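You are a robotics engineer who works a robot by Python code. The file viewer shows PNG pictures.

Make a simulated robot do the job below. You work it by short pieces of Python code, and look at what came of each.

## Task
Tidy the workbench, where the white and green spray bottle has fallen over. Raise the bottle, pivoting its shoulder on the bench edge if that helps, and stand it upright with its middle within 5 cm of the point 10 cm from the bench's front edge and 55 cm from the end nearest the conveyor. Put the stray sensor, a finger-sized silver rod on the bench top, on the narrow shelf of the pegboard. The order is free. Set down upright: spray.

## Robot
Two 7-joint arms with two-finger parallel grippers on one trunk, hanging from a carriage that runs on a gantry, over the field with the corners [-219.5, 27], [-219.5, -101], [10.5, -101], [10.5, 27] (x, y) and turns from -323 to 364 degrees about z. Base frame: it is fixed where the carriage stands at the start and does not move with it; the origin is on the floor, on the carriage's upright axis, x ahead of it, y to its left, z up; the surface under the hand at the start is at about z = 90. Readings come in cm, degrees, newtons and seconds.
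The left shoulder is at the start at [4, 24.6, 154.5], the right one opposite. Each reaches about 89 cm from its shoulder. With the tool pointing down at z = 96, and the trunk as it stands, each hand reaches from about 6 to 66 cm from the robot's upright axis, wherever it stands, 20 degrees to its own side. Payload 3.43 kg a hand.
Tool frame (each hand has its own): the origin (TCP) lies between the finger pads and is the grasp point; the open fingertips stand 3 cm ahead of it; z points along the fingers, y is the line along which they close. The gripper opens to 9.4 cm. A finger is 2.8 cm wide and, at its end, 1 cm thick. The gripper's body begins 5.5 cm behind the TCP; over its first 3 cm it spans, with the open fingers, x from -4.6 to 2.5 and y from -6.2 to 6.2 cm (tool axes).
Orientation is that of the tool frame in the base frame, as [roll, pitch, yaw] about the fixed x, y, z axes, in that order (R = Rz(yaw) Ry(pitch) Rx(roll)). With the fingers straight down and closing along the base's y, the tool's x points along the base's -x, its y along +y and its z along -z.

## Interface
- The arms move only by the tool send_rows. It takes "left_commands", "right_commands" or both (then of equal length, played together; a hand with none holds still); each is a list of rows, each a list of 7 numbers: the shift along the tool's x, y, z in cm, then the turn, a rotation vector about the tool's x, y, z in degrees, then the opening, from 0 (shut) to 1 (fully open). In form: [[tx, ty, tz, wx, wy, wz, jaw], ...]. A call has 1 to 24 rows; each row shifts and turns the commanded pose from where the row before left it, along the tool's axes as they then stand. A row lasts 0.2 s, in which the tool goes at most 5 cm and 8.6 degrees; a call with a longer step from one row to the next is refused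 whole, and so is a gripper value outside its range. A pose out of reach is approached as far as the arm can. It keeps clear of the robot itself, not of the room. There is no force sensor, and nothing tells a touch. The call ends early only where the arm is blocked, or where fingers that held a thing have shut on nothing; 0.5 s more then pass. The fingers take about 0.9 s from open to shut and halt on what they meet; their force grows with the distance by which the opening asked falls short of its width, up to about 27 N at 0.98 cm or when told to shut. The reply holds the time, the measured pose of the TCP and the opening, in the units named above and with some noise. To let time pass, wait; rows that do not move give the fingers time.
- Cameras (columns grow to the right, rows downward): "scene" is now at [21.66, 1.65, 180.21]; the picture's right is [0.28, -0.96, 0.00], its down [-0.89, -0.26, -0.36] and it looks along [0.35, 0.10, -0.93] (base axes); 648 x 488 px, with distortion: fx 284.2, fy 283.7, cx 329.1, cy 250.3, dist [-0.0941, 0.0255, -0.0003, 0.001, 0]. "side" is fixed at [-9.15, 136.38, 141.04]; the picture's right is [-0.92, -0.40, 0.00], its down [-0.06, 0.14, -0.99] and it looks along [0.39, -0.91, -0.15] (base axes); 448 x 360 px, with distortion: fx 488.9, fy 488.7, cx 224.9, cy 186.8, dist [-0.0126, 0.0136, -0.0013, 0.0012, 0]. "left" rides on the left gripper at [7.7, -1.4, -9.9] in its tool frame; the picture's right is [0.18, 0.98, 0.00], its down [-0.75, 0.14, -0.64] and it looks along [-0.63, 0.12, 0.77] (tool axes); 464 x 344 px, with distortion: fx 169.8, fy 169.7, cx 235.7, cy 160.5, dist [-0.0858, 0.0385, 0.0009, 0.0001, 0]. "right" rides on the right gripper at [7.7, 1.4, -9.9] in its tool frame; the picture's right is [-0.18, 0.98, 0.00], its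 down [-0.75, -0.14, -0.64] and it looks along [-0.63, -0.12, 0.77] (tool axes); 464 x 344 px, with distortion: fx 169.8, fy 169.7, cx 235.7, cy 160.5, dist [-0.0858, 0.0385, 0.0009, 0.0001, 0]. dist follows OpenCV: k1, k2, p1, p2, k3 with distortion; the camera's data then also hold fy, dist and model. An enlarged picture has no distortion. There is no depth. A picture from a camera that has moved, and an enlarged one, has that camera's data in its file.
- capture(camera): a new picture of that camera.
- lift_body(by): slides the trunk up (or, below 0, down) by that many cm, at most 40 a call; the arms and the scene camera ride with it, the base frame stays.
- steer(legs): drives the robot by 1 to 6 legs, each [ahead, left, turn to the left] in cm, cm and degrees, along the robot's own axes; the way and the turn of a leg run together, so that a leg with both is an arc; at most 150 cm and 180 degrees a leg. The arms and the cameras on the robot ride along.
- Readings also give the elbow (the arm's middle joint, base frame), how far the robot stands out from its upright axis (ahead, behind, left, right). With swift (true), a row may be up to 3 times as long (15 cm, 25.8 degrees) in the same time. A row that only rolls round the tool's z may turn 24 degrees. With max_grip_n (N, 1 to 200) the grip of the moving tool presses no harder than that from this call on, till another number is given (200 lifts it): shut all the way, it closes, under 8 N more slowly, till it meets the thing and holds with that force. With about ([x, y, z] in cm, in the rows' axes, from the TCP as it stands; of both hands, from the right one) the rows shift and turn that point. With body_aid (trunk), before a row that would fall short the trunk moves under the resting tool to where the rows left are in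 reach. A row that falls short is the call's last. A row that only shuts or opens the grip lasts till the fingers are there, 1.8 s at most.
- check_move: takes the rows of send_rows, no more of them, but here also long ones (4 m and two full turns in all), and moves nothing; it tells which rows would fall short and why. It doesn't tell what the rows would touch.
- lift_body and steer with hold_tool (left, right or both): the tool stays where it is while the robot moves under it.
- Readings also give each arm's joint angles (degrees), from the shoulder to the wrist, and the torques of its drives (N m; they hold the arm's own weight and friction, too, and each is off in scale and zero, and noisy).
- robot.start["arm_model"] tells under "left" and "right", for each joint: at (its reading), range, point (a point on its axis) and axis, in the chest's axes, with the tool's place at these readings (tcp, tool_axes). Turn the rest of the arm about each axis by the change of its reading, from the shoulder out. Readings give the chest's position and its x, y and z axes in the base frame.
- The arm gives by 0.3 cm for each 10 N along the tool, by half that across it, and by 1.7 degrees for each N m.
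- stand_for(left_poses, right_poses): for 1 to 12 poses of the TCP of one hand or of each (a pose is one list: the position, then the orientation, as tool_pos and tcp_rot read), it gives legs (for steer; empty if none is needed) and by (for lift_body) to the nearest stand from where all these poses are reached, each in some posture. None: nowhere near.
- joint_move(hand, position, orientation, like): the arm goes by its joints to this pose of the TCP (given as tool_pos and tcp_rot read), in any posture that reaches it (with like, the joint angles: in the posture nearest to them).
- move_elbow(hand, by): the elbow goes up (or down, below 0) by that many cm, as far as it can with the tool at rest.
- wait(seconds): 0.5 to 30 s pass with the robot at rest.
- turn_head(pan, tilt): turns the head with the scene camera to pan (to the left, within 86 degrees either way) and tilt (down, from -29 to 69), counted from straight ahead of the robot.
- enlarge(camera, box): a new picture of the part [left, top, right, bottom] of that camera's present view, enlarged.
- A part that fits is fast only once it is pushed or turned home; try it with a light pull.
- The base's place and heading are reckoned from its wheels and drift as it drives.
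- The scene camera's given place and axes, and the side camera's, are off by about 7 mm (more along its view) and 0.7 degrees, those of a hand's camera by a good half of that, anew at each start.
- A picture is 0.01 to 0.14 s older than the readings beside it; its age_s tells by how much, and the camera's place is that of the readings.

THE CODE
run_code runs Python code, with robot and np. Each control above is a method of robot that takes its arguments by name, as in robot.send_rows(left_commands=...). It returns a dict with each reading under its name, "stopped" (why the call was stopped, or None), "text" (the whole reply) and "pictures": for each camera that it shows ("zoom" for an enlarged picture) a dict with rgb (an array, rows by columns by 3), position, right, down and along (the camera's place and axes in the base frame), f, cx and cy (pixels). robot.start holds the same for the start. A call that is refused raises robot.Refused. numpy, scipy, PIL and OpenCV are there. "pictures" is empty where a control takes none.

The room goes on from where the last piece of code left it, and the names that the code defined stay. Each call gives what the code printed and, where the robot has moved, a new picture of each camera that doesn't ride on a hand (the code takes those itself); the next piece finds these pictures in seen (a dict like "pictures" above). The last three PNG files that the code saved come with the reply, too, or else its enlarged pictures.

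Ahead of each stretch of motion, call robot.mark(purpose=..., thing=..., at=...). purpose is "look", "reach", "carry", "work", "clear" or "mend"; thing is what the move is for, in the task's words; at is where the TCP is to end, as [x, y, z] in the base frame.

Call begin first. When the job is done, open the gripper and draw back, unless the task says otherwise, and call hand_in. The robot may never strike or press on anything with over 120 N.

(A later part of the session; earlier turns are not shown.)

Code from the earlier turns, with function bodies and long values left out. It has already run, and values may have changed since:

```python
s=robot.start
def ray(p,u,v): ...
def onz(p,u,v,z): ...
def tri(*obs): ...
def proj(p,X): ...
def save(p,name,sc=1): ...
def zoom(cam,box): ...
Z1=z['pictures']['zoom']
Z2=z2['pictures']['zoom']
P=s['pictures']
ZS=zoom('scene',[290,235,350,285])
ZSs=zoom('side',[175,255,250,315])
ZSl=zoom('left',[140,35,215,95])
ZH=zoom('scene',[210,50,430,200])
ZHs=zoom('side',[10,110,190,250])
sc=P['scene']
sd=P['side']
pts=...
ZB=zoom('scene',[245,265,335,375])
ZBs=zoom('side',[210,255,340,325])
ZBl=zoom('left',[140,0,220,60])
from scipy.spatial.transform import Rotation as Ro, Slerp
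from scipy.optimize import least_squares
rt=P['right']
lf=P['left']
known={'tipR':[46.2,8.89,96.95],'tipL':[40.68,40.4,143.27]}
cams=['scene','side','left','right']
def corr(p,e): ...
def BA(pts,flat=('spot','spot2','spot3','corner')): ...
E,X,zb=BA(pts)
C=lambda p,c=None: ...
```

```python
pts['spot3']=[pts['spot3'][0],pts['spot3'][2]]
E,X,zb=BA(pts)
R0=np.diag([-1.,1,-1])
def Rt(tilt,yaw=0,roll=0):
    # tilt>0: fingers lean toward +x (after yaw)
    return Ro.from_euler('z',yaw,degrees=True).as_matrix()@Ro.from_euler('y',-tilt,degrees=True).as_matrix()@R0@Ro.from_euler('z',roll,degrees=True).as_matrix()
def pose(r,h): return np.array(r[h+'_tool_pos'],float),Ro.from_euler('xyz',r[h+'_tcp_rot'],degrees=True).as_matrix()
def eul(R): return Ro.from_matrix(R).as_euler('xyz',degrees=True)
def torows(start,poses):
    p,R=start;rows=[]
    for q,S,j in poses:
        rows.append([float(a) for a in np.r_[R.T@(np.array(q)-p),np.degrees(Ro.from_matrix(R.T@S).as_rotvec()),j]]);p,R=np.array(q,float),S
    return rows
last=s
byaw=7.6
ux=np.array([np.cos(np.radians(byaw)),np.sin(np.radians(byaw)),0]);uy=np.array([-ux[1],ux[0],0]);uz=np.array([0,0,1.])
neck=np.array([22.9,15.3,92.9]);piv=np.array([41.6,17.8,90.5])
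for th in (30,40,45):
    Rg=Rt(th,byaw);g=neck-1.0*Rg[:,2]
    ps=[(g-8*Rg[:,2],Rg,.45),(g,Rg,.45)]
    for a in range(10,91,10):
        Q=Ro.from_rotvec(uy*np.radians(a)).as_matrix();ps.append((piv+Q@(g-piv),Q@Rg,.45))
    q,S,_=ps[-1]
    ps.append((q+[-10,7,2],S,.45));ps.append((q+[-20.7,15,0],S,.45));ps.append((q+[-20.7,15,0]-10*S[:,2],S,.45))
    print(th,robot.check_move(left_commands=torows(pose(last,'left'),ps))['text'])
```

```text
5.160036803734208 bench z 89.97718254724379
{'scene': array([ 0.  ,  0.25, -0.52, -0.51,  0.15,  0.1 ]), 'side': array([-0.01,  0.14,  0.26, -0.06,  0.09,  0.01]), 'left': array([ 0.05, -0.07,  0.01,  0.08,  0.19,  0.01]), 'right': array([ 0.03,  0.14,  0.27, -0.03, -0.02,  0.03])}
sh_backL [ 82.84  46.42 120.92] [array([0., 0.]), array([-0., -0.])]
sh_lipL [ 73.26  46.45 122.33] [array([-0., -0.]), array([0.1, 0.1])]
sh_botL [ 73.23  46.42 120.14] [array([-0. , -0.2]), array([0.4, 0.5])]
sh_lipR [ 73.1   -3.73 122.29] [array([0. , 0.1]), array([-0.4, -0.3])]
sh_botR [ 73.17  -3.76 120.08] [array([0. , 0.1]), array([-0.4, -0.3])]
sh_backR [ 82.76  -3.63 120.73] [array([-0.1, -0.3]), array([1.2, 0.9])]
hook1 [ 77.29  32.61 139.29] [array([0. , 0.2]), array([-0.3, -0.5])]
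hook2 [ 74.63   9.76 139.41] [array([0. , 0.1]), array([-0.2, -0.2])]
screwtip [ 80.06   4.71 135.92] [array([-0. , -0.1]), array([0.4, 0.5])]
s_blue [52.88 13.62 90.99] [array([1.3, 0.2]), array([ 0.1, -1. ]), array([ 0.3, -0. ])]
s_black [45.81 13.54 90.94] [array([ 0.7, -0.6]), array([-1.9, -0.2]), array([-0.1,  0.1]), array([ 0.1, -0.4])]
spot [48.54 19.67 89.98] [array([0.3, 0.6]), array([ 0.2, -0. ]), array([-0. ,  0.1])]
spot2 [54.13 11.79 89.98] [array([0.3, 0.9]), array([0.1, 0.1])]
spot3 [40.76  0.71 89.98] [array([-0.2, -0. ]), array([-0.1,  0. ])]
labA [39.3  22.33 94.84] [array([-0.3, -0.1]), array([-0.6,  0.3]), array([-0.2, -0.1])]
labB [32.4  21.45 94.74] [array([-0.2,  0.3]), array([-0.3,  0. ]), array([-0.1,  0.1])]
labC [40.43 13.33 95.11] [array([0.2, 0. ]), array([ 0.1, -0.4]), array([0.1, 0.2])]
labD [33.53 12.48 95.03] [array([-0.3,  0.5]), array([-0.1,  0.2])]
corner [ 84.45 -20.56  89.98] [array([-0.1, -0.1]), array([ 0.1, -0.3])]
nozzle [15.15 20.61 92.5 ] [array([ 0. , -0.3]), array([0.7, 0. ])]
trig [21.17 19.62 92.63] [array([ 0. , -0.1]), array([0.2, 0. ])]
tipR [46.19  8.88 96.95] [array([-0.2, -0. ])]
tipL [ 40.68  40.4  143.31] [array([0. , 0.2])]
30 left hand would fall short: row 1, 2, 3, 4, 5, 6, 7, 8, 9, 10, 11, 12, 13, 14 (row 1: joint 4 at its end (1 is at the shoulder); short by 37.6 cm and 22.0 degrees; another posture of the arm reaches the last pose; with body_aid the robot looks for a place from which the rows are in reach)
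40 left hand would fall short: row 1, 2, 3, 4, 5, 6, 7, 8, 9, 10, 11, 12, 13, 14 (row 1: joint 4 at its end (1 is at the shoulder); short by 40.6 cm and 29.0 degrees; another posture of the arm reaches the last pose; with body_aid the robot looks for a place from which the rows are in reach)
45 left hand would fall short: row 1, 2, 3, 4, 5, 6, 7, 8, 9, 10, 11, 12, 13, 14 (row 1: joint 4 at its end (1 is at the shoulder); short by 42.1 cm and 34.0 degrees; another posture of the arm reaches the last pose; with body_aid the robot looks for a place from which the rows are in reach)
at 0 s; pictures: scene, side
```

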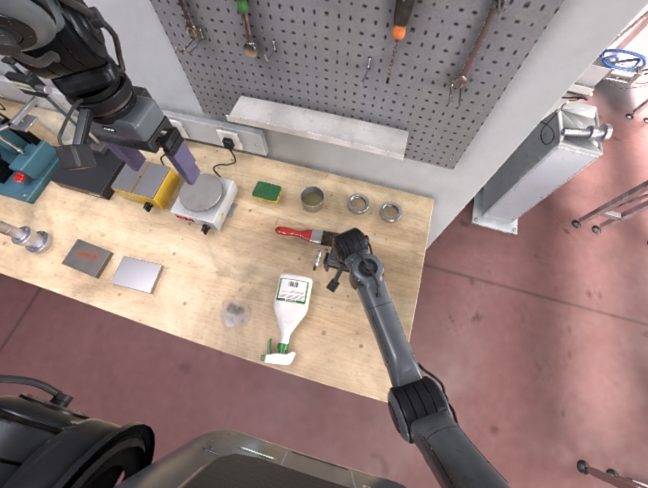

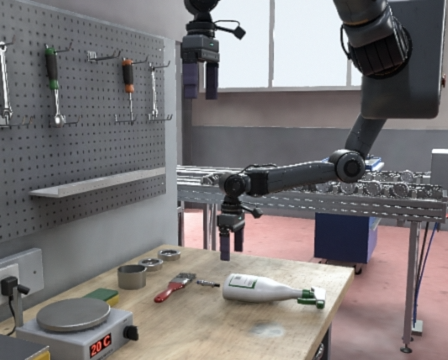

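```python
AM=s['arm_model']
def rod(a,t):
    K=np.array([[0,-a[2],a[1]],[a[2],0,-a[0]],[-a[1],a[0],0]]);return np.eye(3)+np.sin(t)*K+(1-np.cos(t))*K@K
AMn={h:{k:np.array(v,float) for k,v in AM[h].items()} for h in AM}
for h in AMn: AMn[h]['axis']/=np.linalg.norm(AMn[h]['axis'],axis=1)[:,None]
def fk(h,q,base=(0,0,0,154.4)):
    m=AMn[h];R=rod([0,0,1],np.radians(base[2]));t=np.array([base[0],base[1],base[3]],float);Ps=[];As=[]
    for i in range(7):
        a=m['axis'][i];p=m['point'][i];Ps.append(R@p+t);As.append(R@a)
        Q=rod(a,np.radians(q[i]-m['at'][i]));t=t+R@(p-Q@p);R=R@Q
    return R@m['tcp']+t,R@m['tool_axes'].T,np.array(Ps),np.array(As)
def jac(p,Ps,As): return np.vstack([np.cross(As,p-Ps).T,30*As.T])
def ik(h,p,R,q0,base=(0,0,0,154.4),n=60,center=0.0):
    m=AMn[h];lo,hi=m['range'].T;q=np.array(q0,float)
    for it in range(n):
        pp,RR,Ps,As=fk(h,q,base);e=np.r_[p-pp,30*Ro.from_matrix(R@RR.T).as_rotvec()]
        if np.linalg.norm(e)<0.02 and (center==0 or it>15):break
        J=jac(pp,Ps,As);Ji=J.T@np.linalg.inv(J@J.T+1.0*np.eye(6))
        dq=np.degrees(Ji@e)
        if center and it<15:
            g=np.exp(-(q-lo)/12)-np.exp(-(hi-q)/12);dq+=(np.eye(7)-np.linalg.pinv(J)@J)@g*center
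        dq*=min(1,15/np.abs(dq).max());q=np.clip(q+dq,lo,hi)
    return q,np.linalg.norm(e),np.minimum(q-lo,hi-q).min(),Ps[3]
def trace(h,ps,q,base,center=5,pr=True):
    out=[]
    for p,R,*_ in ps:
        q,e,mg,el=ik(h,p,R,q,base,center=center);out.append((q,e,mg,el))
        if pr: print(p,np.round(q),'err %.2f mg %.0f'%(e,mg),'elbow',np.round(el))
    return out
def bpath(th,roll=0,yawend=0):
    Rg=Rt(th,byaw,roll);g=neck-1.0*Rg[:,2]
    ps=[(g-8*Rg[:,2],Rg,.45),(g,Rg,.45)]
    for a in range(15,91,15):
        Q=Ro.from_rotvec(uy*np.radians(a)).as_matrix();ps.append((piv+Q@(g-piv),Q@Rg,.45))
    q,S,_=ps[-1]
    Y=lambda f: rod([0,0,1],np.radians(yawend*f))
    ps.append((q+[-10,7,2],Y(.5)@S,.45));S=Y(1)@S;ps.append((q+[-20.7,15,0],S,.45));ps.append((q+[-20.7,15,0]-8*S[:,2],S,.45))
    return ps
qR=s['right_joint angles'];qL=s['left_joint angles']
print('left');trace('left',bpath(40),[-20,20,-40,90,0,0,0],(0,0,0,154.4));
for b in [(0,20,0,154.4),(6,25,0,154.4),(0,20,25,154.4)]:
    print('right',b);trace('right',bpath(40,0,-30),qR,b);
```

```text
left
[17.17 14.53 99.79] [-50.  11. -36. 116.  44. -20.  -1.] err 0.00 mg 16 elbow [-20.  29. 131.]
[22.26 15.21 93.67] [-39.  11. -34. 102.  39. -22.   8.] err 0.00 mg 27 elbow [-15.  29. 127.]
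[23.73 15.41 98.61] [-36.  12. -34. 116.  45. -50.  -2.] err 0.00 mg 28 elbow [-13.  30. 126.]
[ 26.42  15.77 103.  ] [-15.  23. -48. 120.  66. -85.  -7.] err 0.00 mg 18 elbow [ -2.  36. 123.]
[ 30.15  16.27 106.53] [  -5.   21.  -40.  117.   54. -111.   -2.] err 0.00 mg 4 elbow [  4.  35. 122.]
[ 34.65  16.87 108.98] [  -2.   -0.  -12.  107.   11. -115.   10.] err 6.17 mg 0 elbow [  6.  24. 120.]
[ 39.63  17.53 110.16] [  14.   -7.   -2.   88.    2. -115.   11.] err 13.30 mg 0 elbow [ 15.  21. 122.]
[ 44.74  18.21 110.01] [  31.   -7.    4.   58.    1. -115.   10.] err 14.63 mg 0 elbow [ 24.  21. 127.]
[ 34.74  25.21 112.01] [  14.   -2.    6.   90.   -0. -115.    4.] err 24.35 mg 0 elbow [ 15.  24. 122.]
[ 24.04  33.21 110.01] [  -3.    4.   13.  106.   -1. -115.   -7.] err 23.82 mg 0 elbow [  5.  28. 121.]
[ 30.11  34.02 115.15] [  10.    8.   11.  103.   -0. -115.   -7.] err 30.28 mg 0 elbow [ 13.  30. 122.]
right (0, 20, 0, 154.4)
[17.17 14.53 99.79] [  55.    5. -147.  113.   -4.  -96.  146.] err 0.65 mg 0 elbow [ 30.  -6. 133.]
[22.26 15.21 93.67] [  54.    3. -147.   99.   -9.  -83.  152.] err 0.81 mg 0 elbow [ 30.  -5. 132.]
[23.73 15.41 98.61] [  44.   25. -114.  111.  -29.  -76.  133.] err 0.00 mg 33 elbow [ 25. -16. 131.]
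[ 26.42  15.77 103.  ] [ -7.  11. -35. 110. -71. -90. 100.] err 0.00 mg 13 elbow [  3.  -9. 121.]
[ 30.15  16.27 106.53] [ -12.  -13.  -16.  108.  -47. -111.   52.] err 0.00 mg 4 elbow [  0.   4. 122.]
[ 34.65  16.87 108.98] [   2.  -12.  -22.   96.   -8. -115.   25.] err 4.86 mg 0 elbow [  8.   4. 122.]
[ 39.63  17.53 110.16] [  18.  -17.  -17.   75.    0. -115.   17.] err 10.19 mg 0 elbow [ 17.   6. 125.]
[ 44.74  18.21 110.01] [  41.  -20.   -8.   35.    4. -115.   12.] err 7.90 mg 0 elbow [ 27.   8. 132.]
[ 34.74  25.21 112.01] [  17.  -23.  -13.   70.    9. -115.   27.] err 14.00 mg 0 elbow [ 16.   9. 126.]
[ 24.04  33.21 110.01] [  -3.  -23.  -27.   83.   25. -115.   33.] err 9.08 mg 0 elbow [  5.  10. 124.]
[ 29.7   30.88 115.15] [   6.  -23.  -20.   85.   19. -115.   37.] err 14.73 mg 0 elbow [ 10.  10. 124.]
right (6, 25, 0, 154.4)
[17.17 14.53 99.79] [  47.    9. -147.  115.  -32. -104.  171.] err 0.46 mg 0 elbow [ 33.  -3. 129.]
[22.26 15.21 93.67] [  52.    1. -147.  104.  -26.  -91.  172.] err 5.86 mg 0 elbow [ 35.   1. 131.]
[23.73 15.41 98.61] [  54.   21. -135.  117.  -26.  -79.  151.] err 0.00 mg 12 elbow [ 35. -10. 134.]
[ 26.42  15.77 103.  ] [ 38.  29. -94. 119. -84. -64. 170.] err 0.02 mg 0 elbow [ 29. -13. 130.]
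[ 30.15  16.27 106.53] [ 56.  26. -98. 116. -84. -32. 172.] err 0.58 mg 0 elbow [ 36. -11. 136.]
[ 34.65  16.87 108.98] [  73.   20. -107.  104.  -76.   -2.  166.] err 0.00 mg 6 elbow [ 41.  -9. 144.]
[ 39.63  17.53 110.16] [  81.    9. -118.   83.  -74.   27.  154.] err 0.00 mg 10 elbow [ 43.  -2. 148.]
[ 44.74  18.21 110.01] [  82.  -16. -147.   49.  -71.   74.  135.] err 5.05 mg 0 elbow [ 42.  11. 148.]
[ 34.74  25.21 112.01] [  75.    6. -111.   78.  -74.   39.  168.] err 0.00 mg 4 elbow [ 42.  -0. 144.]
[ 24.04  33.21 110.01] [ 40.   7. -75.  87. -84.  -1. 172.] err 7.07 mg 0 elbow [ 32.  -1. 129.]
[ 29.7   30.88 115.15] [ 51.  11. -76.  90. -84.  11. 172.] err 8.65 mg 0 elbow [ 37.  -3. 134.]
right (0, 20, 25, 154.4)
[17.17 14.53 99.79] [  46.   13. -147.  114.    9. -108.  150.] err 0.02 mg 0 elbow [ 37.   4. 129.]
[22.26 15.21 93.67] [  46.   16. -144.  103.    2.  -95.  153.] err 0.00 mg 3 elbow [ 37.   2. 129.]
[23.73 15.41 98.61] [  41.   37. -122.  118.   -3.  -85.  134.] err 0.00 mg 25 elbow [ 38. -10. 132.]
[ 26.42  15.77 103.  ] [-21.  31. -34. 125. -29. -85.  90.] err 0.00 mg 19 elbow [ 13. -19. 126.]
[ 30.15  16.27 106.53] [ -26.   -7.   -4.  124.  -27. -105.   45.] err 0.00 mg 10 elbow [  1.  -2. 123.]
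[ 34.65  16.87 108.98] [ -11.   -8.   -3.  116.   -4. -115.   23.] err 5.37 mg 0 elbow [  9.   3. 121.]
[ 39.63  17.53 110.16] [   5.   -9.    4.  100.    0. -115.   17.] err 14.35 mg 0 elbow [ 17.   7. 121.]
[ 44.74  18.21 110.01] [  21.   -8.   11.   76.    1. -115.   14.] err 18.21 mg 0 elbow [ 26.   9. 124.]
[ 34.74  25.21 112.01] [   8.  -22.   10.   96.    3. -115.   32.] err 18.02 mg 0 elbow [ 15.  14. 124.]
[ 24.04  33.21 110.01] [ -10.  -23.   -9.  102.   25. -115.   35.] err 8.35 mg 0 elbow [  6.  11. 123.]
[ 29.7   30.88 115.15] [  -1.  -23.   -0.  106.   16. -115.   40.] err 15.83 mg 0 elbow [ 11.  12. 123.]
at 0 s; pictures: none, as the robot has not moved
```

```python
import time
def dens(ps,dp=3,da=6):
    out=[ps[0]]
    for a,b in zip(ps[:-1],ps[1:]):
        w=Ro.from_matrix(a[1].T@b[1]).as_rotvec();n=int(max(1,np.ceil(max(np.linalg.norm(b[0]-a[0])/dp,np.degrees(np.linalg.norm(w))/da))))
        for k in range(1,n+1): out.append((a[0]+(b[0]-a[0])*k/n,a[1]@Ro.from_rotvec(w*k/n).as_matrix(),b[2]))
    return out
# all postures of one pose
rng=np.random.default_rng(0)
def allik(h,p,R,base,n=25):
    lo,hi=AMn[h]['range'].T;o=[]
    for i in range(n):
        q0=np.array([rng.uniform(-20,80),rng.uniform(0,70),rng.uniform(-100,20),80,rng.uniform(-60,60),rng.uniform(-90,90),rng.uniform(-120,120)])
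        q,e,mg,el=ik(h,p,R,q0,base,center=15,n=40)
        if e<0.05:o.append((mg,q,el))
    return sorted(o,key=lambda a:-a[0])
t0=time.time()
for h,b in [('left',(0,0,0,154.4)),('left',(10,0,0,160)),('right',(10,20,0,160)),('right',(10,15,30,160)),('right',(10,10,45,154.4)),('right',(10,10,60,154.4)),('right',(10,0,75,154.4)),('right',(10,-10,90,154.4))]:
    print(h,b)
    ps=bpath(35)
    for i in (1,4,7,9):
        o=allik(h,ps[i][0],ps[i][1],b,n=12)
        print('  ',i,[(round(a[0]),np.round(a[1]),np.round(a[2])) for a in o[:1]])
print(time.time()-t0)
```

```text
left (0, 0, 0, 154.4)
   1 [(30, array([-21.,  28., -61., 103.,  54., -40.,  25.]), array([ -6.,  38., 125.]))]
   4 [(5, array([ 58.,  39., -92., 111., -79., -21., 167.]), array([ 28.,  44., 139.]))]
   7 []
   9 [(8, array([  83.,   42., -135.,   91.,  -76.,   38.,  135.]), array([ 30.,  46., 149.]))]
left (10, 0, 0, 160)
   1 [(23, array([-21.,  28., -75.,  89.,  61., -32.,  38.]), array([  4.,  38., 130.]))]
   4 [(18, array([-32.,   3., -13., 120.,  -6., -97.,  27.]), array([ -1.,  26., 130.]))]
   7 [(7, array([  73.,    6., -140.,   52.,  -76.,   61.,  132.]), array([ 46.,  26., 148.]))]
   9 [(4, array([  59.,   53., -114.,   96.,  -80.,   18.,  136.]), array([ 33.,  50., 147.]))]
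right (10, 20, 0, 160)
   1 [(34, array([-28.,  15., -64.,  85.,  50., -22.,  17.]), array([ -0., -11., 130.]))]
   4 [(14, array([ -14.,   11.,  -48.,  110.,   19., -101.,   23.]), array([  8.,  -9., 127.]))]
   7 []
   9 []
right (10, 15, 30, 160)
   1 [(21, array([-36.,  -2., -49.,  78.,  60., -14.,  23.]), array([  8., -10., 132.]))]
   4 [(20, array([-30.,   6., -26., 118.,  -5., -95.,  53.]), array([ 14., -14., 129.]))]
   7 [(3, array([  63.,   22., -107.,   64.,  -81.,   38.,  147.]), array([ 55.,   1., 144.]))]
   9 [(14, array([  72.,   -3., -131.,   79.,  -29.,   41., -158.]), array([ 51.,  15., 147.]))]
right (10, 10, 45, 154.4)
   1 [(12, array([-39., -10., -48.,  86.,  72., -16.,  19.]), array([ 11., -12., 127.]))]
   4 [(18, array([  63.,   31., -112.,  126.,  -66.,  -32., -144.]), array([ 60.,   4., 139.]))]
   7 [(6, array([ 59.,  44., -93.,  87., -78.,  33., 164.]), array([ 61.,  -4., 141.]))]
   9 [(21, array([  77.,   12., -126.,   91.,  -25.,   35., -148.]), array([ 56.,  15., 145.]))]
right (10, 10, 60, 154.4)
   1 [(9, array([-42., -14., -41.,  87.,  74., -14.,  25.]), array([ 15., -11., 129.]))]
   4 [(12, array([-25.,  27., -47., 132.,  65., -98.,  40.]), array([ 39., -15., 125.]))]
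   7 [(3, array([ 27.,  61., -57.,  98., -81.,  25., 165.]), array([ 63.,  -5., 139.]))]
   9 [(22, array([  71.,   32., -118.,  103.,  -28.,   25., -150.]), array([ 61.,  18., 143.]))]
right (10, 0, 75, 154.4)
   1 [(8, array([  20.,   16., -105.,   90.,   28., -107.,  138.]), array([ 44.,   6., 123.]))]
   4 [(16, array([  49.,   49.,  -96.,  128.,  -66.,  -37., -134.]), array([ 62.,   9., 138.]))]
   7 [(2, array([ 11.,  64., -38.,  97., -77.,  26., 170.]), array([ 65.,  -5., 139.]))]
   9 [(28, array([  72.,   39., -117.,   97.,  -23.,   28., -144.]), array([ 60.,  18., 144.]))]
right (10, -10, 90, 154.4)
   1 [(10, array([  14.,   19.,  -82.,   88.,   19., -105.,  139.]), array([ 43.,   3., 123.]))]
   4 [(16, array([  35.,   57.,  -74.,  124.,  -68.,  -33., -135.]), array([ 61.,   7., 138.]))]
   7 [(5, array([  79.,   79., -131.,   99.,  -28.,   45., -167.]), array([ 67.,   2., 151.]))]
   9 [(18, array([  53.,   50.,  -85.,   88.,  -41.,   28., -154.]), array([ 59.,  14., 140.]))]
2.4536895751953125
at 0 s; pictures: none, as the robot has not moved
```

```python
Rz=lambda a: rod([0,0,1],np.radians(a))
neck=np.array([22.6,15.5,92.9]);piv=np.array([41.5,18.0,90.5])
def bpath2(th,yawend,pw=1.0):
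    Rg=Rt(th,byaw);g=neck-1.2*Rg[:,2]
    ps=[(g-8*Rg[:,2],Rg,.45),(g,Rg,.45)]
    for f in np.linspace(0,1,11)[1:]:
        Q=Rz(yawend*f**pw)@rod(uy,np.radians(90*f));ps.append((piv+Q@(g-piv),Q@Rg,.45))
    q,S,_=ps[-1];T=np.array([23.3,33.3,q[2]])-1.2*S[:,2]*[1,1,0]
    ps+= [(q+[0,0,3],S,.45),(T+[0,0,3],S,.45),(T,S,.45),(T-10*S[:,2],S,.45)]
    return ps
shelfp=(np.array([77,20,124.5]),Rt(27),0)
res=[]
t0=time.time()
for b in [(6,20,0,154.4),(10,15,0,154.4),(5,10,20,154.4),(10,0,20,154.4),(5,0,35,154.4),(0,10,30,154.4),(10,-5,35,154.4)]:
    q,e,mg,el=ik('right',shelfp[0],shelfp[1],[60,0,-30,50,0,-80,30],b,center=5)
    print(b,'shelf',np.round(q),round(e,1),round(mg))
    for th in (0,15,30):
        o=[]
        for ye in (-70,-90,-110,-130):
            for pw in (1,1.5):
                bp=bpath2(th,ye,pw);ps=dens([shelfp]+bp,6,14)
                tr=trace('right',ps,q,b,center=0.3,pr=False)[3:]
                o.append('%d/%.1f:%s'%(ye,pw,round(min(t[2] for t in tr)) if max(t[1] for t in tr)<.3 else 'X'))
        print('   ',th,o)
print(time.time()-t0)
```

```text
(6, 20, 0, 154.4) shelf [ 50. -11. -26.  56.  -4. -81.  32.] 0.0 12
    0 ['-70/1.0:X', '-70/1.5:X', '-90/1.0:X', '-90/1.5:X', '-110/1.0:X', '-110/1.5:X', '-130/1.0:X', '-130/1.5:X']
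    15 ['-70/1.0:X', '-70/1.5:X', '-90/1.0:X', '-90/1.5:X', '-110/1.0:X', '-110/1.5:X', '-130/1.0:X', '-130/1.5:X']
    30 ['-70/1.0:X', '-70/1.5:X', '-90/1.0:X', '-90/1.5:X', '-110/1.0:X', '-110/1.5:X', '-130/1.0:X', '-130/1.5:X']
(10, 15, 0, 154.4) shelf [ 46. -13. -33.  62.  -1. -85.  35.] 0.0 10
    0 ['-70/1.0:X', '-70/1.5:X', '-90/1.0:X', '-90/1.5:X', '-110/1.0:X', '-110/1.5:X', '-130/1.0:X', '-130/1.5:X']
    15 ['-70/1.0:X', '-70/1.5:X', '-90/1.0:X', '-90/1.5:X', '-110/1.0:X', '-110/1.5:X', '-130/1.0:X', '-130/1.5:X']
    30 ['-70/1.0:X', '-70/1.5:X', '-90/1.0:X', '-90/1.5:X', '-110/1.0:X', '-110/1.5:X', '-130/1.0:X', '-130/1.5:X']
(5, 10, 20, 154.4) shelf [ 45.   1. -23.  68.   4. -88.  36.] 0.0 24
    0 ['-70/1.0:X', '-70/1.5:X', '-90/1.0:X', '-90/1.5:X', '-110/1.0:X', '-110/1.5:X', '-130/1.0:X', '-130/1.5:X']
    15 ['-70/1.0:X', '-70/1.5:X', '-90/1.0:X', '-90/1.5:X', '-110/1.0:X', '-110/1.5:X', '-130/1.0:X', '-130/1.5:X']
    30 ['-70/1.0:X', '-70/1.5:X', '-90/1.0:X', '-90/1.5:X', '-110/1.0:X', '-110/1.5:X', '-130/1.0:X', '-130/1.5:X']
(10, 0, 20, 154.4) shelf [ 49.  -7. -33.  60.   8. -88.  43.] 0.0 16
    0 ['-70/1.0:X', '-70/1.5:X', '-90/1.0:X', '-90/1.5:X', '-110/1.0:X', '-110/1.5:X', '-130/1.0:X', '-130/1.5:X']
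    15 ['-70/1.0:X', '-70/1.5:X', '-90/1.0:X', '-90/1.5:X', '-110/1.0:X', '-110/1.5:X', '-130/1.0:X', '-130/1.5:X']
    30 ['-70/1.0:X', '-70/1.5:X', '-90/1.0:X', '-90/1.5:X', '-110/1.0:X', '-110/1.5:X', '-130/1.0:X', '-130/1.5:X']
(5, 0, 35, 154.4) shelf [ 44.   8. -21.  70.   9. -92.  40.] 0.0 23
    0 ['-70/1.0:X', '-70/1.5:X', '-90/1.0:X', '-90/1.5:X', '-110/1.0:X', '-110/1.5:X', '-130/1.0:X', '-130/1.5:X']
    15 ['-70/1.0:X', '-70/1.5:X', '-90/1.0:X', '-90/1.5:X', '-110/1.0:X', '-110/1.5:X', '-130/1.0:X', '-130/1.5:X']
    30 ['-70/1.0:X', '-70/1.5:X', '-90/1.0:X', '-90/1.5:X', '-110/1.0:X', '-110/1.5:X', '-130/1.0:X', '-130/1.5:X']
(0, 10, 30, 154.4) shelf [ 44.   9. -13.  68.   3. -88.  33.] 0.0 27
    0 ['-70/1.0:X', '-70/1.5:X', '-90/1.0:X', '-90/1.5:X', '-110/1.0:X', '-110/1.5:X', '-130/1.0:X', '-130/1.5:X']
    15 ['-70/1.0:X', '-70/1.5:X', '-90/1.0:X', '-90/1.5:X', '-110/1.0:X', '-110/1.5:X', '-130/1.0:X', '-130/1.5:X']
    30 ['-70/1.0:X', '-70/1.5:X', '-90/1.0:X', '-90/1.5:X', '-110/1.0:X', '-110/1.5:X', '-130/1.0:X', '-130/1.5:X']
(10, -5, 35, 154.4) shelf [ 45.   5. -29.  70.  13. -94.  44.] 0.0 21
    0 ['-70/1.0:X', '-70/1.5:X', '-90/1.0:X', '-90/1.5:X', '-110/1.0:X', '-110/1.5:X', '-130/1.0:X', '-130/1.5:X']
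    15 ['-70/1.0:X', '-70/1.5:X', '-90/1.0:X', '-90/1.5:X', '-110/1.0:X', '-110/1.5:X', '-130/1.0:X', '-130/1.5:X']
    30 ['-70/1.0:X', '-70/1.5:X', '-90/1.0:X', '-90/1.5:X', '-110/1.0:X', '-110/1.5:X', '-130/1.0:X', '-130/1.5:X']
48.730151891708374
at 0 s; pictures: none, as the robot has not moved
```

```python
for b in [(5,10,20,154.4),(0,0,0,154.4)]:
    print(b)
    trace('right',[(np.array([46,10,110.]),Rt(20),0),(np.array([36,12,105.]),Rt(20),0),(np.array([28,14,103.]),Rt(20),0)]+bpath2(20,-100,1.0),qR,b,center=3);
```

```text
(5, 10, 20, 154.4)
[ 46.  10. 110.] [ -1.  23. -38. 119.   0. -94.  61.] err 0.00 mg 21 elbow [ 23. -22. 122.]
[ 36.  12. 105.] [  8.  32. -66. 118.   1. -92.  87.] err 0.00 mg 23 elbow [ 28. -24. 125.]
[ 28.  14. 103.] [ 18.  28. -87. 116.   1. -94. 105.] err 0.00 mg 21 elbow [ 31. -21. 125.]
[ 19.48  15.08 101.55] [  24.   21. -104.  113.   -1.  -96.  116.] err 0.00 mg 19 elbow [ 32. -16. 124.]
[22.19 15.45 94.03] [  24.   20. -105.   99.   -1.  -83.  117.] err 0.00 mg 32 elbow [ 32. -16. 124.]
[22.83 18.8  97.03] [  8.  17. -78. 101.  -7. -88. 108.] err 0.00 mg 27 elbow [ 24. -16. 121.]
[24.48 21.76 99.87] [ -3.   8. -58. 101.  -8. -93.  99.] err 0.00 mg 22 elbow [ 18. -14. 120.]
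[ 26.95  24.02 102.48] [ -9.  -2. -43. 101.  -7. -96.  92.] err 0.00 mg 19 elbow [ 13.  -9. 121.]
[ 29.96  25.35 104.8 ] [-11. -12. -30. 101.  -4. -99.  85.] err 0.00 mg 11 elbow [ 11.  -5. 122.]
[ 33.19  25.62 106.77] [ -12.  -22.  -19.  101.    3. -101.   76.] err 0.00 mg 1 elbow [  9.  -0. 123.]
[ 36.27  24.82 108.33] [  -8.  -23.  -16.  101.   38. -105.   50.] err 1.08 mg 0 elbow [ 11.   1. 123.]
[ 38.88  23.06 109.45] [  -2.  -23.  -12.   99.   68. -111.   27.] err 0.09 mg 0 elbow [ 14.   2. 123.]
[ 40.72  20.55 110.11] [  -1.  -23.   -2.  100.   78. -115.   16.] err 3.37 mg 0 elbow [ 15.   2. 123.]
[ 41.58  17.57 110.29] [  -2.  -23.   11.  103.   81. -115.    9.] err 10.71 mg 0 elbow [ 15.   1. 123.]
[ 41.37  14.47 109.98] [  -2.  -23.   25.  107.   81. -115.    3.] err 19.33 mg 0 elbow [ 15.   0. 123.]
[ 41.37  14.47 112.98] [  -5.  -23.   20.  113.   80. -115.   10.] err 18.67 mg 0 elbow [ 13.  -0. 123.]
[ 23.25  32.17 112.98] [ -27.  -23.   -5.  113.   84. -111.  -16.] err 32.16 mg 0 elbow [  2.  -3. 125.]
[ 23.25  32.17 109.98] [ -23.  -23.    2.  109.   84. -112.  -20.] err 33.85 mg 0 elbow [  4.  -3. 124.]
[ 22.86  22.78 113.4 ] [ -34.  -23.   -3.  122.   84. -115.  -12.] err 24.96 mg 0 elbow [ -1.  -4. 127.]
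(0, 0, 0, 154.4)
[ 46.  10. 110.] [ 23.  -4. -55.  84.  -1. -89.  55.] err 0.00 mg 19 elbow [ 19. -20. 124.]
[ 36.  12. 105.] [ 20.   0. -71.  88.   5. -88.  66.] err 0.00 mg 23 elbow [ 16. -22. 123.]
[ 28.  14. 103.] [ 20.   0. -84.  90.  10. -89.  75.] err 0.00 mg 23 elbow [ 16. -22. 123.]
[ 19.48  15.08 101.55] [ 20.   0. -97.  92.  11. -89.  79.] err 0.00 mg 23 elbow [ 15. -22. 122.]
[22.19 15.45 94.03] [ 18.  -2. -94.  76.   9. -76.  78.] err 0.00 mg 21 elbow [ 14. -20. 122.]
[22.83 18.8  97.03] [ 12. -10. -80.  72.   5. -83.  78.] err 0.00 mg 13 elbow [ 11. -16. 122.]
[24.48 21.76 99.87] [  9. -18. -68.  67.   4. -87.  78.] err 0.00 mg 5 elbow [ 10. -11. 124.]
[ 26.95  24.02 102.48] [  9. -23. -54.  62.  -1. -89.  81.] err 3.44 mg 0 elbow [ 11.  -9. 125.]
[ 29.96  25.35 104.8 ] [ 10. -23. -40.  60.  -9. -92.  88.] err 10.65 mg 0 elbow [ 12. -10. 125.]
[ 33.19  25.62 106.77] [ 10. -23. -26.  61. -14. -93.  92.] err 15.88 mg 0 elbow [ 12. -10. 125.]
[ 36.27  24.82 108.33] [  9. -23. -13.  66. -13. -95.  91.] err 20.43 mg 0 elbow [ 12. -11. 124.]
[ 38.88  23.06 109.45] [  7. -23.  -6.  74.   5. -97.  74.] err 24.82 mg 0 elbow [ 11. -11. 124.]
[ 40.72  20.55 110.11] [  10.  -23.   -1.   76.   49. -100.   38.] err 27.62 mg 0 elbow [ 12. -11. 124.]
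[ 41.58  17.57 110.29] [  18.  -23.    9.   71.   84. -106.   -0.] err 26.54 mg 0 elbow [ 17. -12. 125.]
[ 41.37  14.47 109.98] [  15.  -23.   17.   77.   84. -112.   -7.] err 26.43 mg 0 elbow [ 15. -12. 125.]
[ 41.37  14.47 112.98] [  13.  -23.    9.   81.   84. -115.   -1.] err 24.00 mg 0 elbow [ 14. -12. 124.]
[ 23.25  32.17 112.98] [-25. -23. -14.  99.  84. -94.  -8.] err 44.73 mg 0 elbow [ -6. -11. 125.]
[ 23.25  32.17 109.98] [-23. -23.  -9.  98.  84. -93. -11.] err 47.37 mg 0 elbow [ -5. -11. 125.]
[ 22.86  22.78 113.4 ] [ -24.  -23.  -15.  101.   84. -108.   -9.] err 30.62 mg 0 elbow [ -6. -11. 125.]
at 0 s; pictures: none, as the robot has not moved
```

```python
def tobase(ps,b,cur=(0,0,0,0)):
    # poses as they would be seen from stand b, re-expressed for the present stand cur
    A=Rz(cur[2]-b[2]);return [(A@(np.array(p)-[b[0],b[1],b[3]])+[cur[0],cur[1],cur[3]],A@R,j) for p,R,j in ps]
Rs=Rt(20,0.6)
pre=[(np.array([47,13.6,99.]),Rs,.4),(np.array([48.8,13.6,93.6]),Rs,.4),(np.array([50,12,115.]),Rs,0)]
sh=[(np.array([74,20,130.]),Rt(27),0),shelfp,(np.array([66,20,130.]),Rt(27),0.4)]
import re
def short(t):
    m=re.search(r'row ([\d, ]+) \(row \d+: ([^(;]*)',t)
    return 'OK' if 'fall short:' not in t else (m.group(1).split(',')[0]+' '+m.group(2)[:8] if m else t)
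t0=time.time()
for b in [(6,20,0,0),(5,10,20,0),(5,0,35,0),(10,-5,45,0),(10,-10,60,0)]:
    print(b)
    for th in (10,30):
        o=[]
        for ye in (-90,-120):
            for pw in (0.7,1):
                ps=pre+tobase(sh+bpath2(th,ye,pw),b)
                t=robot.check_move(right_commands=torows(pose(last,'right'),ps))['text']
                o.append('%d/%.1f:%s'%(ye,pw,short(t)))
        print('   ',th,o)
print(t,time.time()-t0)
```

```text
(6, 20, 0, 0)
    10 ['-90/0.7:2 the arm ', '-90/1.0:2 the arm ', '-120/0.7:2 the arm ', '-120/1.0:2 the arm ']
    30 ['-90/0.7:2 the arm ', '-90/1.0:2 the arm ', '-120/0.7:2 the arm ', '-120/1.0:2 the arm ']
(5, 10, 20, 0)
    10 ['-90/0.7:2 the arm ', '-90/1.0:2 the arm ', '-120/0.7:2 the arm ', '-120/1.0:2 the arm ']
    30 ['-90/0.7:2 the arm ', '-90/1.0:2 the arm ', '-120/0.7:2 the arm ', '-120/1.0:2 the arm ']
(5, 0, 35, 0)
    10 ['-90/0.7:2 the arm ', '-90/1.0:2 the arm ', '-120/0.7:2 the arm ', '-120/1.0:2 the arm ']
    30 ['-90/0.7:2 the arm ', '-90/1.0:2 the arm ', '-120/0.7:2 the arm ', '-120/1.0:2 the arm ']
(10, -5, 45, 0)
    10 ['-90/0.7:2 the arm ', '-90/1.0:2 the arm ', '-120/0.7:2 the arm ', '-120/1.0:2 the arm ']
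    30 ['-90/0.7:2 the arm ', '-90/1.0:2 the arm ', '-120/0.7:2 the arm ', '-120/1.0:2 the arm ']
(10, -10, 60, 0)
    10 ['-90/0.7:2 the arm ', '-90/1.0:2 the arm ', '-120/0.7:2 the arm ', '-120/1.0:2 the arm ']
    30 ['-90/0.7:2 the arm ', '-90/1.0:2 the arm ', '-120/0.7:2 the arm ', '-120/1.0:2 the arm ']
right hand would fall short: row 2, 6, 7, 13, 14, 15, 16, 17, 18, 19, 20 (row 2: the arm would meet the robot's body; short by 0.7 cm and 0.0 degrees; another posture of the arm reaches the last pose; with body_aid the robot looks for a place from which the rows are in reach) 32.78253126144409
at 0 s; pictures: scene, side
```

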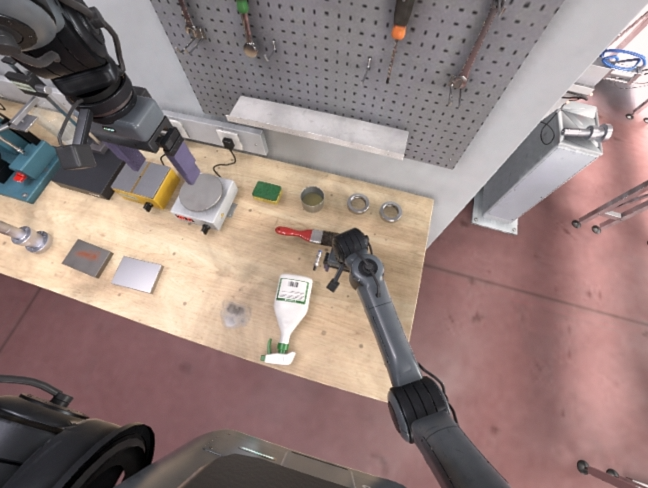

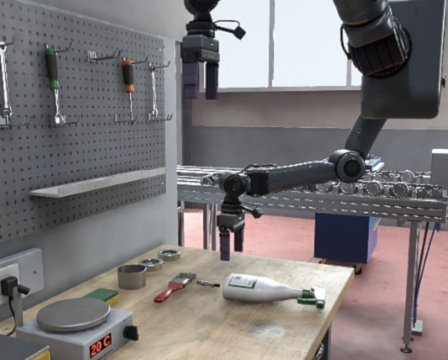

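```python
def fails(t):
    m=re.search(r'short: row ([\d, ]+) \(row \d+: ([^(;]*)',t)
    return ([],'') if not m else ([int(a) for a in m.group(1).split(',')],m.group(2)[:22])
A=(2,10,0,0)
ps=tobase(pre,A)
print(robot.check_move(right_commands=torows(pose(last,'right'),ps))['text'])
rng=np.random.default_rng(1);RES=[]
t0=time.time()
while time.time()-t0<55:
    hd=rng.choice([0,20,40,60,80]);shy=rng.choice([-30,-20,-10,0]);bx=rng.choice([0,10]);bz=rng.choice([0,7])
    by=round(shy-(4*np.sin(np.radians(hd))-24.6*np.cos(np.radians(hd))))
    b=(bx,by,hd,bz);th=rng.choice([0,15,30]);ye=rng.choice([-90,-110,-130]);pw=rng.choice([.5,.7,1.])
    ps=tobase(pre[:1]+pre[2:],A)+tobase([(np.array([45,15,115.]),Rt(20),0)]+bpath2(th,ye,pw),b)
    f,w=fails(robot.check_move(right_commands=torows(pose(last,'right'),ps))['text'])
    RES.append((len(f),[int(a) for a in b],int(shy),int(th),int(ye),float(pw),f,w))
for r in sorted(RES,key=lambda r:r[0]): print(r)
```

```text
every row is in reach
(0, [10, 6, 40, 7], -10, 0, -90, 1.0, [], '')
(0, [0, -30, 80, 7], -30, 15, -90, 1.0, [], '')
(0, [10, 2, 20, 7], -20, 0, -90, 1.0, [], '')
(0, [0, 16, 40, 7], 0, 0, -90, 1.0, [], '')
(0, [10, 12, 20, 7], -10, 30, -130, 1.0, [], '')
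(0, [10, 16, 40, 7], 0, 15, -130, 0.5, [], '')
(0, [0, 12, 20, 7], -10, 0, -110, 0.7, [], '')
(0, [0, -11, 60, 7], -20, 15, -110, 0.5, [], '')
(0, [0, -21, 60, 7], -30, 15, -90, 1.0, [], '')
(1, [10, 9, 60, 7], 0, 0, -110, 1.0, [17], 'the arm would meet the')
(1, [10, 22, 20, 7], 0, 30, -130, 0.5, [11], 'the arm would meet the')
(1, [0, 6, 40, 7], -10, 0, -130, 0.7, [17], 'the arm would meet the')
(1, [10, 6, 40, 7], -10, 0, -110, 1.0, [17], 'the arm would meet the')
(1, [0, -30, 80, 0], -30, 0, -90, 0.5, [17], 'the arm would meet the')
(1, [0, -20, 80, 7], -20, 0, -110, 1.0, [15], 'the arm would meet the')
(1, [0, 12, 20, 7], -10, 30, -110, 0.7, [11], 'the arm would meet the')
(1, [0, 6, 40, 7], -10, 0, -130, 0.5, [17], 'the arm would meet the')
(1, [0, -11, 60, 0], -20, 30, -130, 0.5, [17], 'the arm would meet the')
(2, [10, 6, 40, 7], -10, 30, -90, 0.5, [11, 13], 'the arm would meet the')
(2, [0, -11, 60, 7], -20, 30, -130, 0.5, [17, 18], 'the arm would meet the')
(3, [0, -4, 40, 7], -20, 15, -130, 1.0, [15, 17, 18], 'the arm would meet the')
(3, [0, 12, 20, 7], -10, 15, -90, 1.0, [10, 11, 12], 'joint 5, 7 at its end ')
(3, [0, -14, 40, 0], -30, 15, -90, 0.5, [6, 7, 17], 'the arm would meet the')
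(3, [10, -30, 80, 7], -30, 30, -90, 1.0, [5, 6, 12], 'the arm would meet the')
(3, [0, -30, 80, 7], -30, 30, -130, 1.0, [17, 18, 19], 'the arm would meet the')
(3, [10, 22, 20, 7], 0, 15, -110, 0.7, [10, 11, 12], 'joint 5, 7 at its end ')
(3, [10, -30, 80, 0], -30, 30, -110, 1.0, [17, 18, 19], 'the arm would meet the')
(4, [0, -30, 80, 7], -30, 15, -110, 0.7, [12, 17, 18, 19], 'the arm would meet the')
(5, [10, -30, 80, 0], -30, 15, -130, 0.5, [6, 7, 17, 18, 19], 'the arm is stretched')
(5, [0, -21, 60, 7], -30, 15, -110, 0.5, [6, 7, 8, 17, 18], 'the arm would meet the')
(5, [10, -21, 60, 0], -30, 15, -90, 0.7, [11, 12, 13, 14, 18], 'the arm would meet the')
(5, [10, -4, 40, 7], -20, 30, -110, 0.7, [6, 7, 8, 9, 17], 'the arm would meet the')
(6, [0, -30, 80, 0], -30, 15, -130, 1.0, [14, 15, 16, 17, 18, 19], 'the arm would meet the')
(7, [0, 12, 20, 7], -10, 30, -90, 0.7, [11, 12, 13, 14, 15, 16, 17], 'the arm would meet the')
(7, [10, -20, 80, 7], -20, 0, -130, 1.0, [13, 14, 15, 16, 17, 18, 19], 'the arm would meet the')
(7, [10, -21, 60, 7], -30, 15, -110, 0.5, [5, 6, 7, 8, 17, 18, 19], 'the arm would meet the')
(7, [10, -21, 60, 7], -30, 30, -90, 0.7, [4, 5, 6, 7, 8, 17, 18], 'the arm would meet the')
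(7, [10, -1, 60, 0], -10, 15, -110, 0.5, [10, 11, 12, 13, 14, 16, 17], 'the arm would meet the')
(8, [0, 9, 60, 0], 0, 30, -110, 1.0, [11, 13, 14, 15, 16, 17, 18, 19], 'the arm would meet the')
(8, [10, 0, 80, 7], 0, 30, -90, 0.5, [10, 11, 12, 13, 14, 15, 16, 17], 'the arm would meet the')
(8, [0, 22, 20, 0], 0, 30, -110, 0.7, [11, 13, 14, 15, 16, 17, 18, 19], 'the arm would meet the')
(8, [10, 5, 0, 7], -20, 0, -90, 0.5, [6, 7, 8, 9, 10, 11, 12, 13], 'the arm would meet the')
(9, [10, 25, 0, 0], 0, 30, -130, 0.5, [11, 12, 13, 14, 15, 16, 17, 18, 19], 'the arm would meet the')
(9, [0, 0, 80, 7], 0, 30, -130, 0.7, [10, 11, 12, 13, 14, 15, 16, 17, 18], 'the arm would meet the')
(9, [0, 0, 80, 7], 0, 30, -130, 0.7, [10, 11, 12, 13, 14, 15, 16, 17, 18], 'the arm would meet the')
(9, [0, -1, 60, 0], -10, 30, -130, 0.5, [11, 12, 13, 14, 15, 16, 17, 18, 19], 'the arm would meet the')
(9, [0, -8, 20, 7], -30, 15, -90, 0.5, [5, 6, 7, 8, 9, 10, 11, 17, 18], 'the arm would meet the')
(10, [0, 16, 40, 7], 0, 30, -130, 1.0, [10, 11, 12, 13, 14, 15, 16, 17, 18, 19], 'the arm would meet the')
(10, [0, 0, 80, 0], 0, 30, -130, 0.7, [10, 11, 12, 13, 14, 15, 16, 17, 18, 19], 'the arm would meet the')
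(10, [10, 16, 40, 0], 0, 15, -90, 1.0, [10, 11, 12, 13, 14, 15, 16, 17, 18, 19], 'the arm would meet the')
(10, [0, 0, 80, 7], 0, 30, -130, 1.0, [10, 11, 12, 13, 14, 15, 16, 17, 18, 19], 'the arm would meet the')
(10, [10, 22, 20, 0], 0, 0, -90, 0.7, [10, 11, 12, 13, 14, 15, 16, 17, 18, 19], 'the arm would meet the')
(10, [10, -14, 40, 7], -30, 15, -110, 0.7, [4, 5, 6, 7, 8, 9, 10, 17, 18, 19], 'the arm would meet the')
(10, [10, 22, 20, 0], 0, 0, -90, 0.7, [10, 11, 12, 13, 14, 15, 16, 17, 18, 19], 'the arm would meet the')
(11, [0, -4, 40, 0], -20, 15, -130, 1.0, [9, 10, 11, 12, 13, 14, 15, 16, 17, 18, 19], 'the arm would meet the')
(11, [10, 12, 20, 0], -10, 15, -130, 0.7, [9, 10, 11, 12, 13, 14, 15, 16, 17, 18, 19], 'the arm would meet the')
(11, [10, 2, 20, 7], -20, 30, -90, 1.0, [9, 10, 11, 12, 13, 14, 15, 16, 17, 18, 19], 'the arm would meet the')
(11, [0, -1, 60, 0], -10, 15, -110, 0.7, [9, 10, 11, 12, 13, 14, 15, 16, 17, 18, 19], 'the arm would meet the')
(11, [0, 6, 40, 0], -10, 15, -130, 1.0, [9, 10, 11, 12, 13, 14, 15, 16, 17, 18, 19], 'the arm would meet the')
(11, [10, -4, 40, 0], -20, 30, -90, 0.7, [9, 10, 11, 12, 13, 14, 15, 16, 17, 18, 19], 'the arm would meet the')
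(11, [10, -8, 20, 0], -30, 15, -130, 1.0, [5, 6, 7, 8, 9, 10, 11, 12, 17, 18, 19], 'the arm would meet the')
(12, [0, -5, 0, 0], -30, 15, -90, 0.5, [4, 5, 6, 7, 8, 9, 10, 11, 12, 17, 18, 19], 'the arm would meet the')
(12, [10, -5, 0, 7], -30, 0, -130, 0.7, [4, 5, 6, 7, 8, 9, 10, 11, 12, 17, 18, 19], 'the arm would meet the')
(12, [10, -11, 60, 0], -20, 15, -90, 1.0, [8, 9, 10, 11, 12, 13, 14, 15, 16, 17, 18, 19], 'the arm would meet the')
(13, [0, 5, 0, 0], -20, 30, -90, 0.7, [7, 8, 9, 10, 11, 12, 13, 14, 15, 16, 17, 18, 19], 'the arm would meet the')
(13, [10, 15, 0, 0], -10, 0, -110, 0.5, [7, 8, 9, 10, 11, 12, 13, 14, 15, 16, 17, 18, 19], 'the arm would meet the')
(13, [0, -1, 60, 0], -10, 0, -110, 0.7, [7, 8, 9, 10, 11, 12, 13, 14, 15, 16, 17, 18, 19], 'the arm would meet the')
(13, [10, 2, 20, 0], -20, 0, -90, 1.0, [7, 8, 9, 10, 11, 12, 13, 14, 15, 16, 17, 18, 19], 'the arm would meet the')
(14, [0, 5, 0, 0], -20, 0, -130, 1.0, [6, 7, 8, 9, 10, 11, 12, 13, 14, 15, 16, 17, 18, 19], 'the arm would meet the')
(14, [10, 5, 0, 0], -20, 30, -110, 0.7, [6, 7, 8, 9, 10, 11, 12, 13, 14, 15, 16, 17, 18, 19], 'the arm would meet the')
(14, [0, -5, 0, 0], -30, 15, -110, 0.7, [4, 5, 6, 7, 8, 9, 10, 11, 12, 13, 14, 15, 17, 18], 'the arm would meet the')
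(14, [0, -5, 0, 0], -30, 0, -130, 0.5, [4, 5, 6, 7, 8, 9, 10, 11, 12, 13, 14, 17, 18, 19], 'the arm would meet the')
(16, [0, -5, 0, 7], -30, 0, -90, 1.0, [4, 5, 6, 7, 8, 9, 10, 11, 12, 13, 14, 15, 16, 17, 18, 19], 'the arm would meet the')
(16, [0, -8, 20, 0], -30, 0, -90, 0.5, [4, 5, 6, 7, 8, 9, 10, 11, 12, 13, 14, 15, 16, 17, 18, 19], 'the arm would meet the')
at 0 s; pictures: scene, side
```

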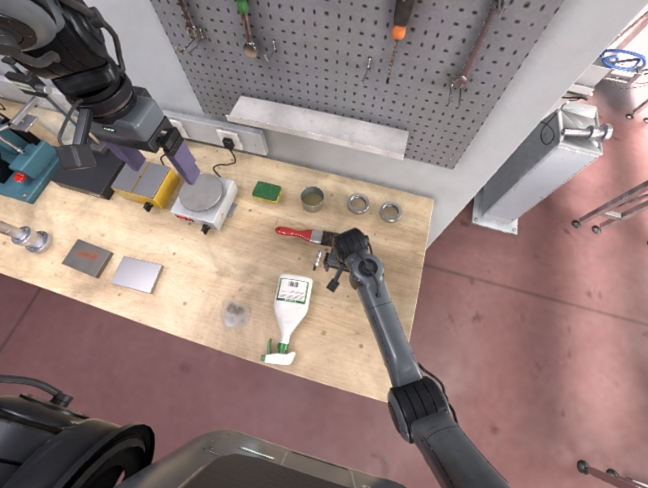

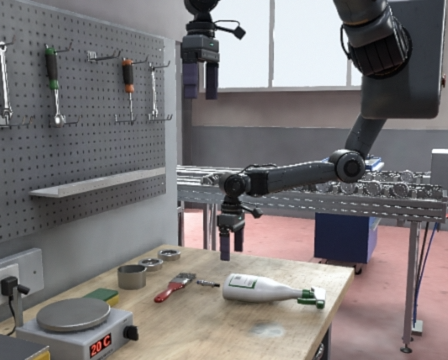

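```python
sh=[(np.array([62,17,128.]),Rt(25),0),(np.array([75,20,129.]),Rt(27),0),shelfp,(np.array([66,20,130.]),Rt(25),0.4)]
t0=time.time()
for b in [(7,8,35,7),(7,4,30,7),(7,12,30,7),(3,10,35,7),(8,6,42,7),(8,0,40,7),(8,12,40,7)]:
    o=[]
    for th,ye,pw in [(0,-90,1),(10,-90,1),(0,-75,1),(0,-90,1.3),(5,-100,.8),(5,-105,1.)]:
        ps=tobase(pre[:2]+sh+bpath2(th,ye,pw),b)
        f,w=fails(robot.check_move(right_commands=torows(pose(last,'right'),ps))['text'])
        o.append((f,w[:10]))
    print(b,o)
print(time.time()-t0)
```

```text
(7, 8, 35, 7) [([], ''), ([13, 14, 15], 'joint 5, 7'), ([], ''), ([], ''), ([], ''), ([], '')]
(7, 4, 30, 7) [([], ''), ([], ''), ([], ''), ([], ''), ([], ''), ([], '')]
(7, 12, 30, 7) [([], ''), ([12, 13, 14, 15], 'joint 5, 7'), ([], ''), ([], ''), ([], ''), ([13], 'joint 5, 7')]
(3, 10, 35, 7) [([], ''), ([12, 13, 14, 15], 'joint 5, 7'), ([], ''), ([], ''), ([], ''), ([13], 'joint 5, 7')]
(8, 6, 42, 7) [([], ''), ([13, 14, 15], 'joint 5, 7'), ([], ''), ([], ''), ([], ''), ([], '')]
(8, 0, 40, 7) [([], ''), ([], ''), ([], ''), ([], ''), ([], ''), ([], '')]
(8, 12, 40, 7) [([], ''), ([13, 14, 15], 'joint 5, 7'), ([], ''), ([], ''), ([], ''), ([], '')]
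33.022809743881226
at 0 s; pictures: scene, side
```

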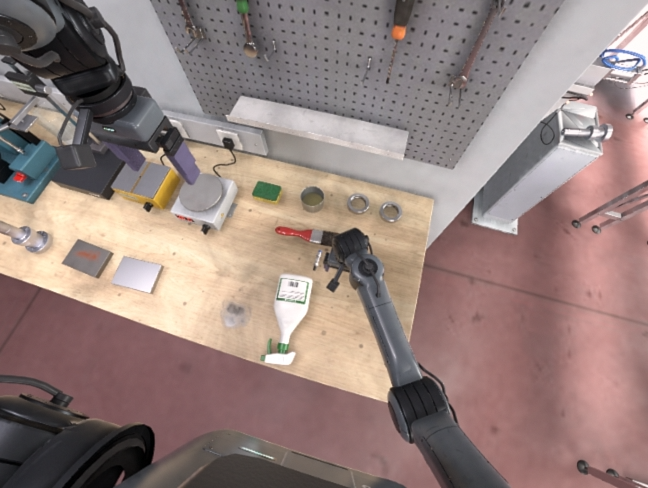

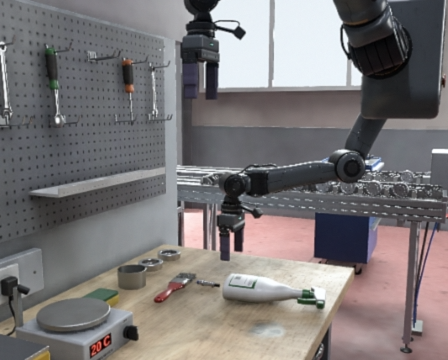

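```python
ZN=zoom('scene',[255,325,315,370]); ZNs=zoom('side',[275,275,335,320]);ZN['cam']='scene';ZNs['cam']='side'
save(ZN,'a.png',2);save(ZNs,'b.png',3)
ZC=zoom('side',[320,245,380,295]);ZC['cam']='side';save(ZC,'c.png',2)
```

```text
at 0 s; pictures: a.png, b.png, c.png
```

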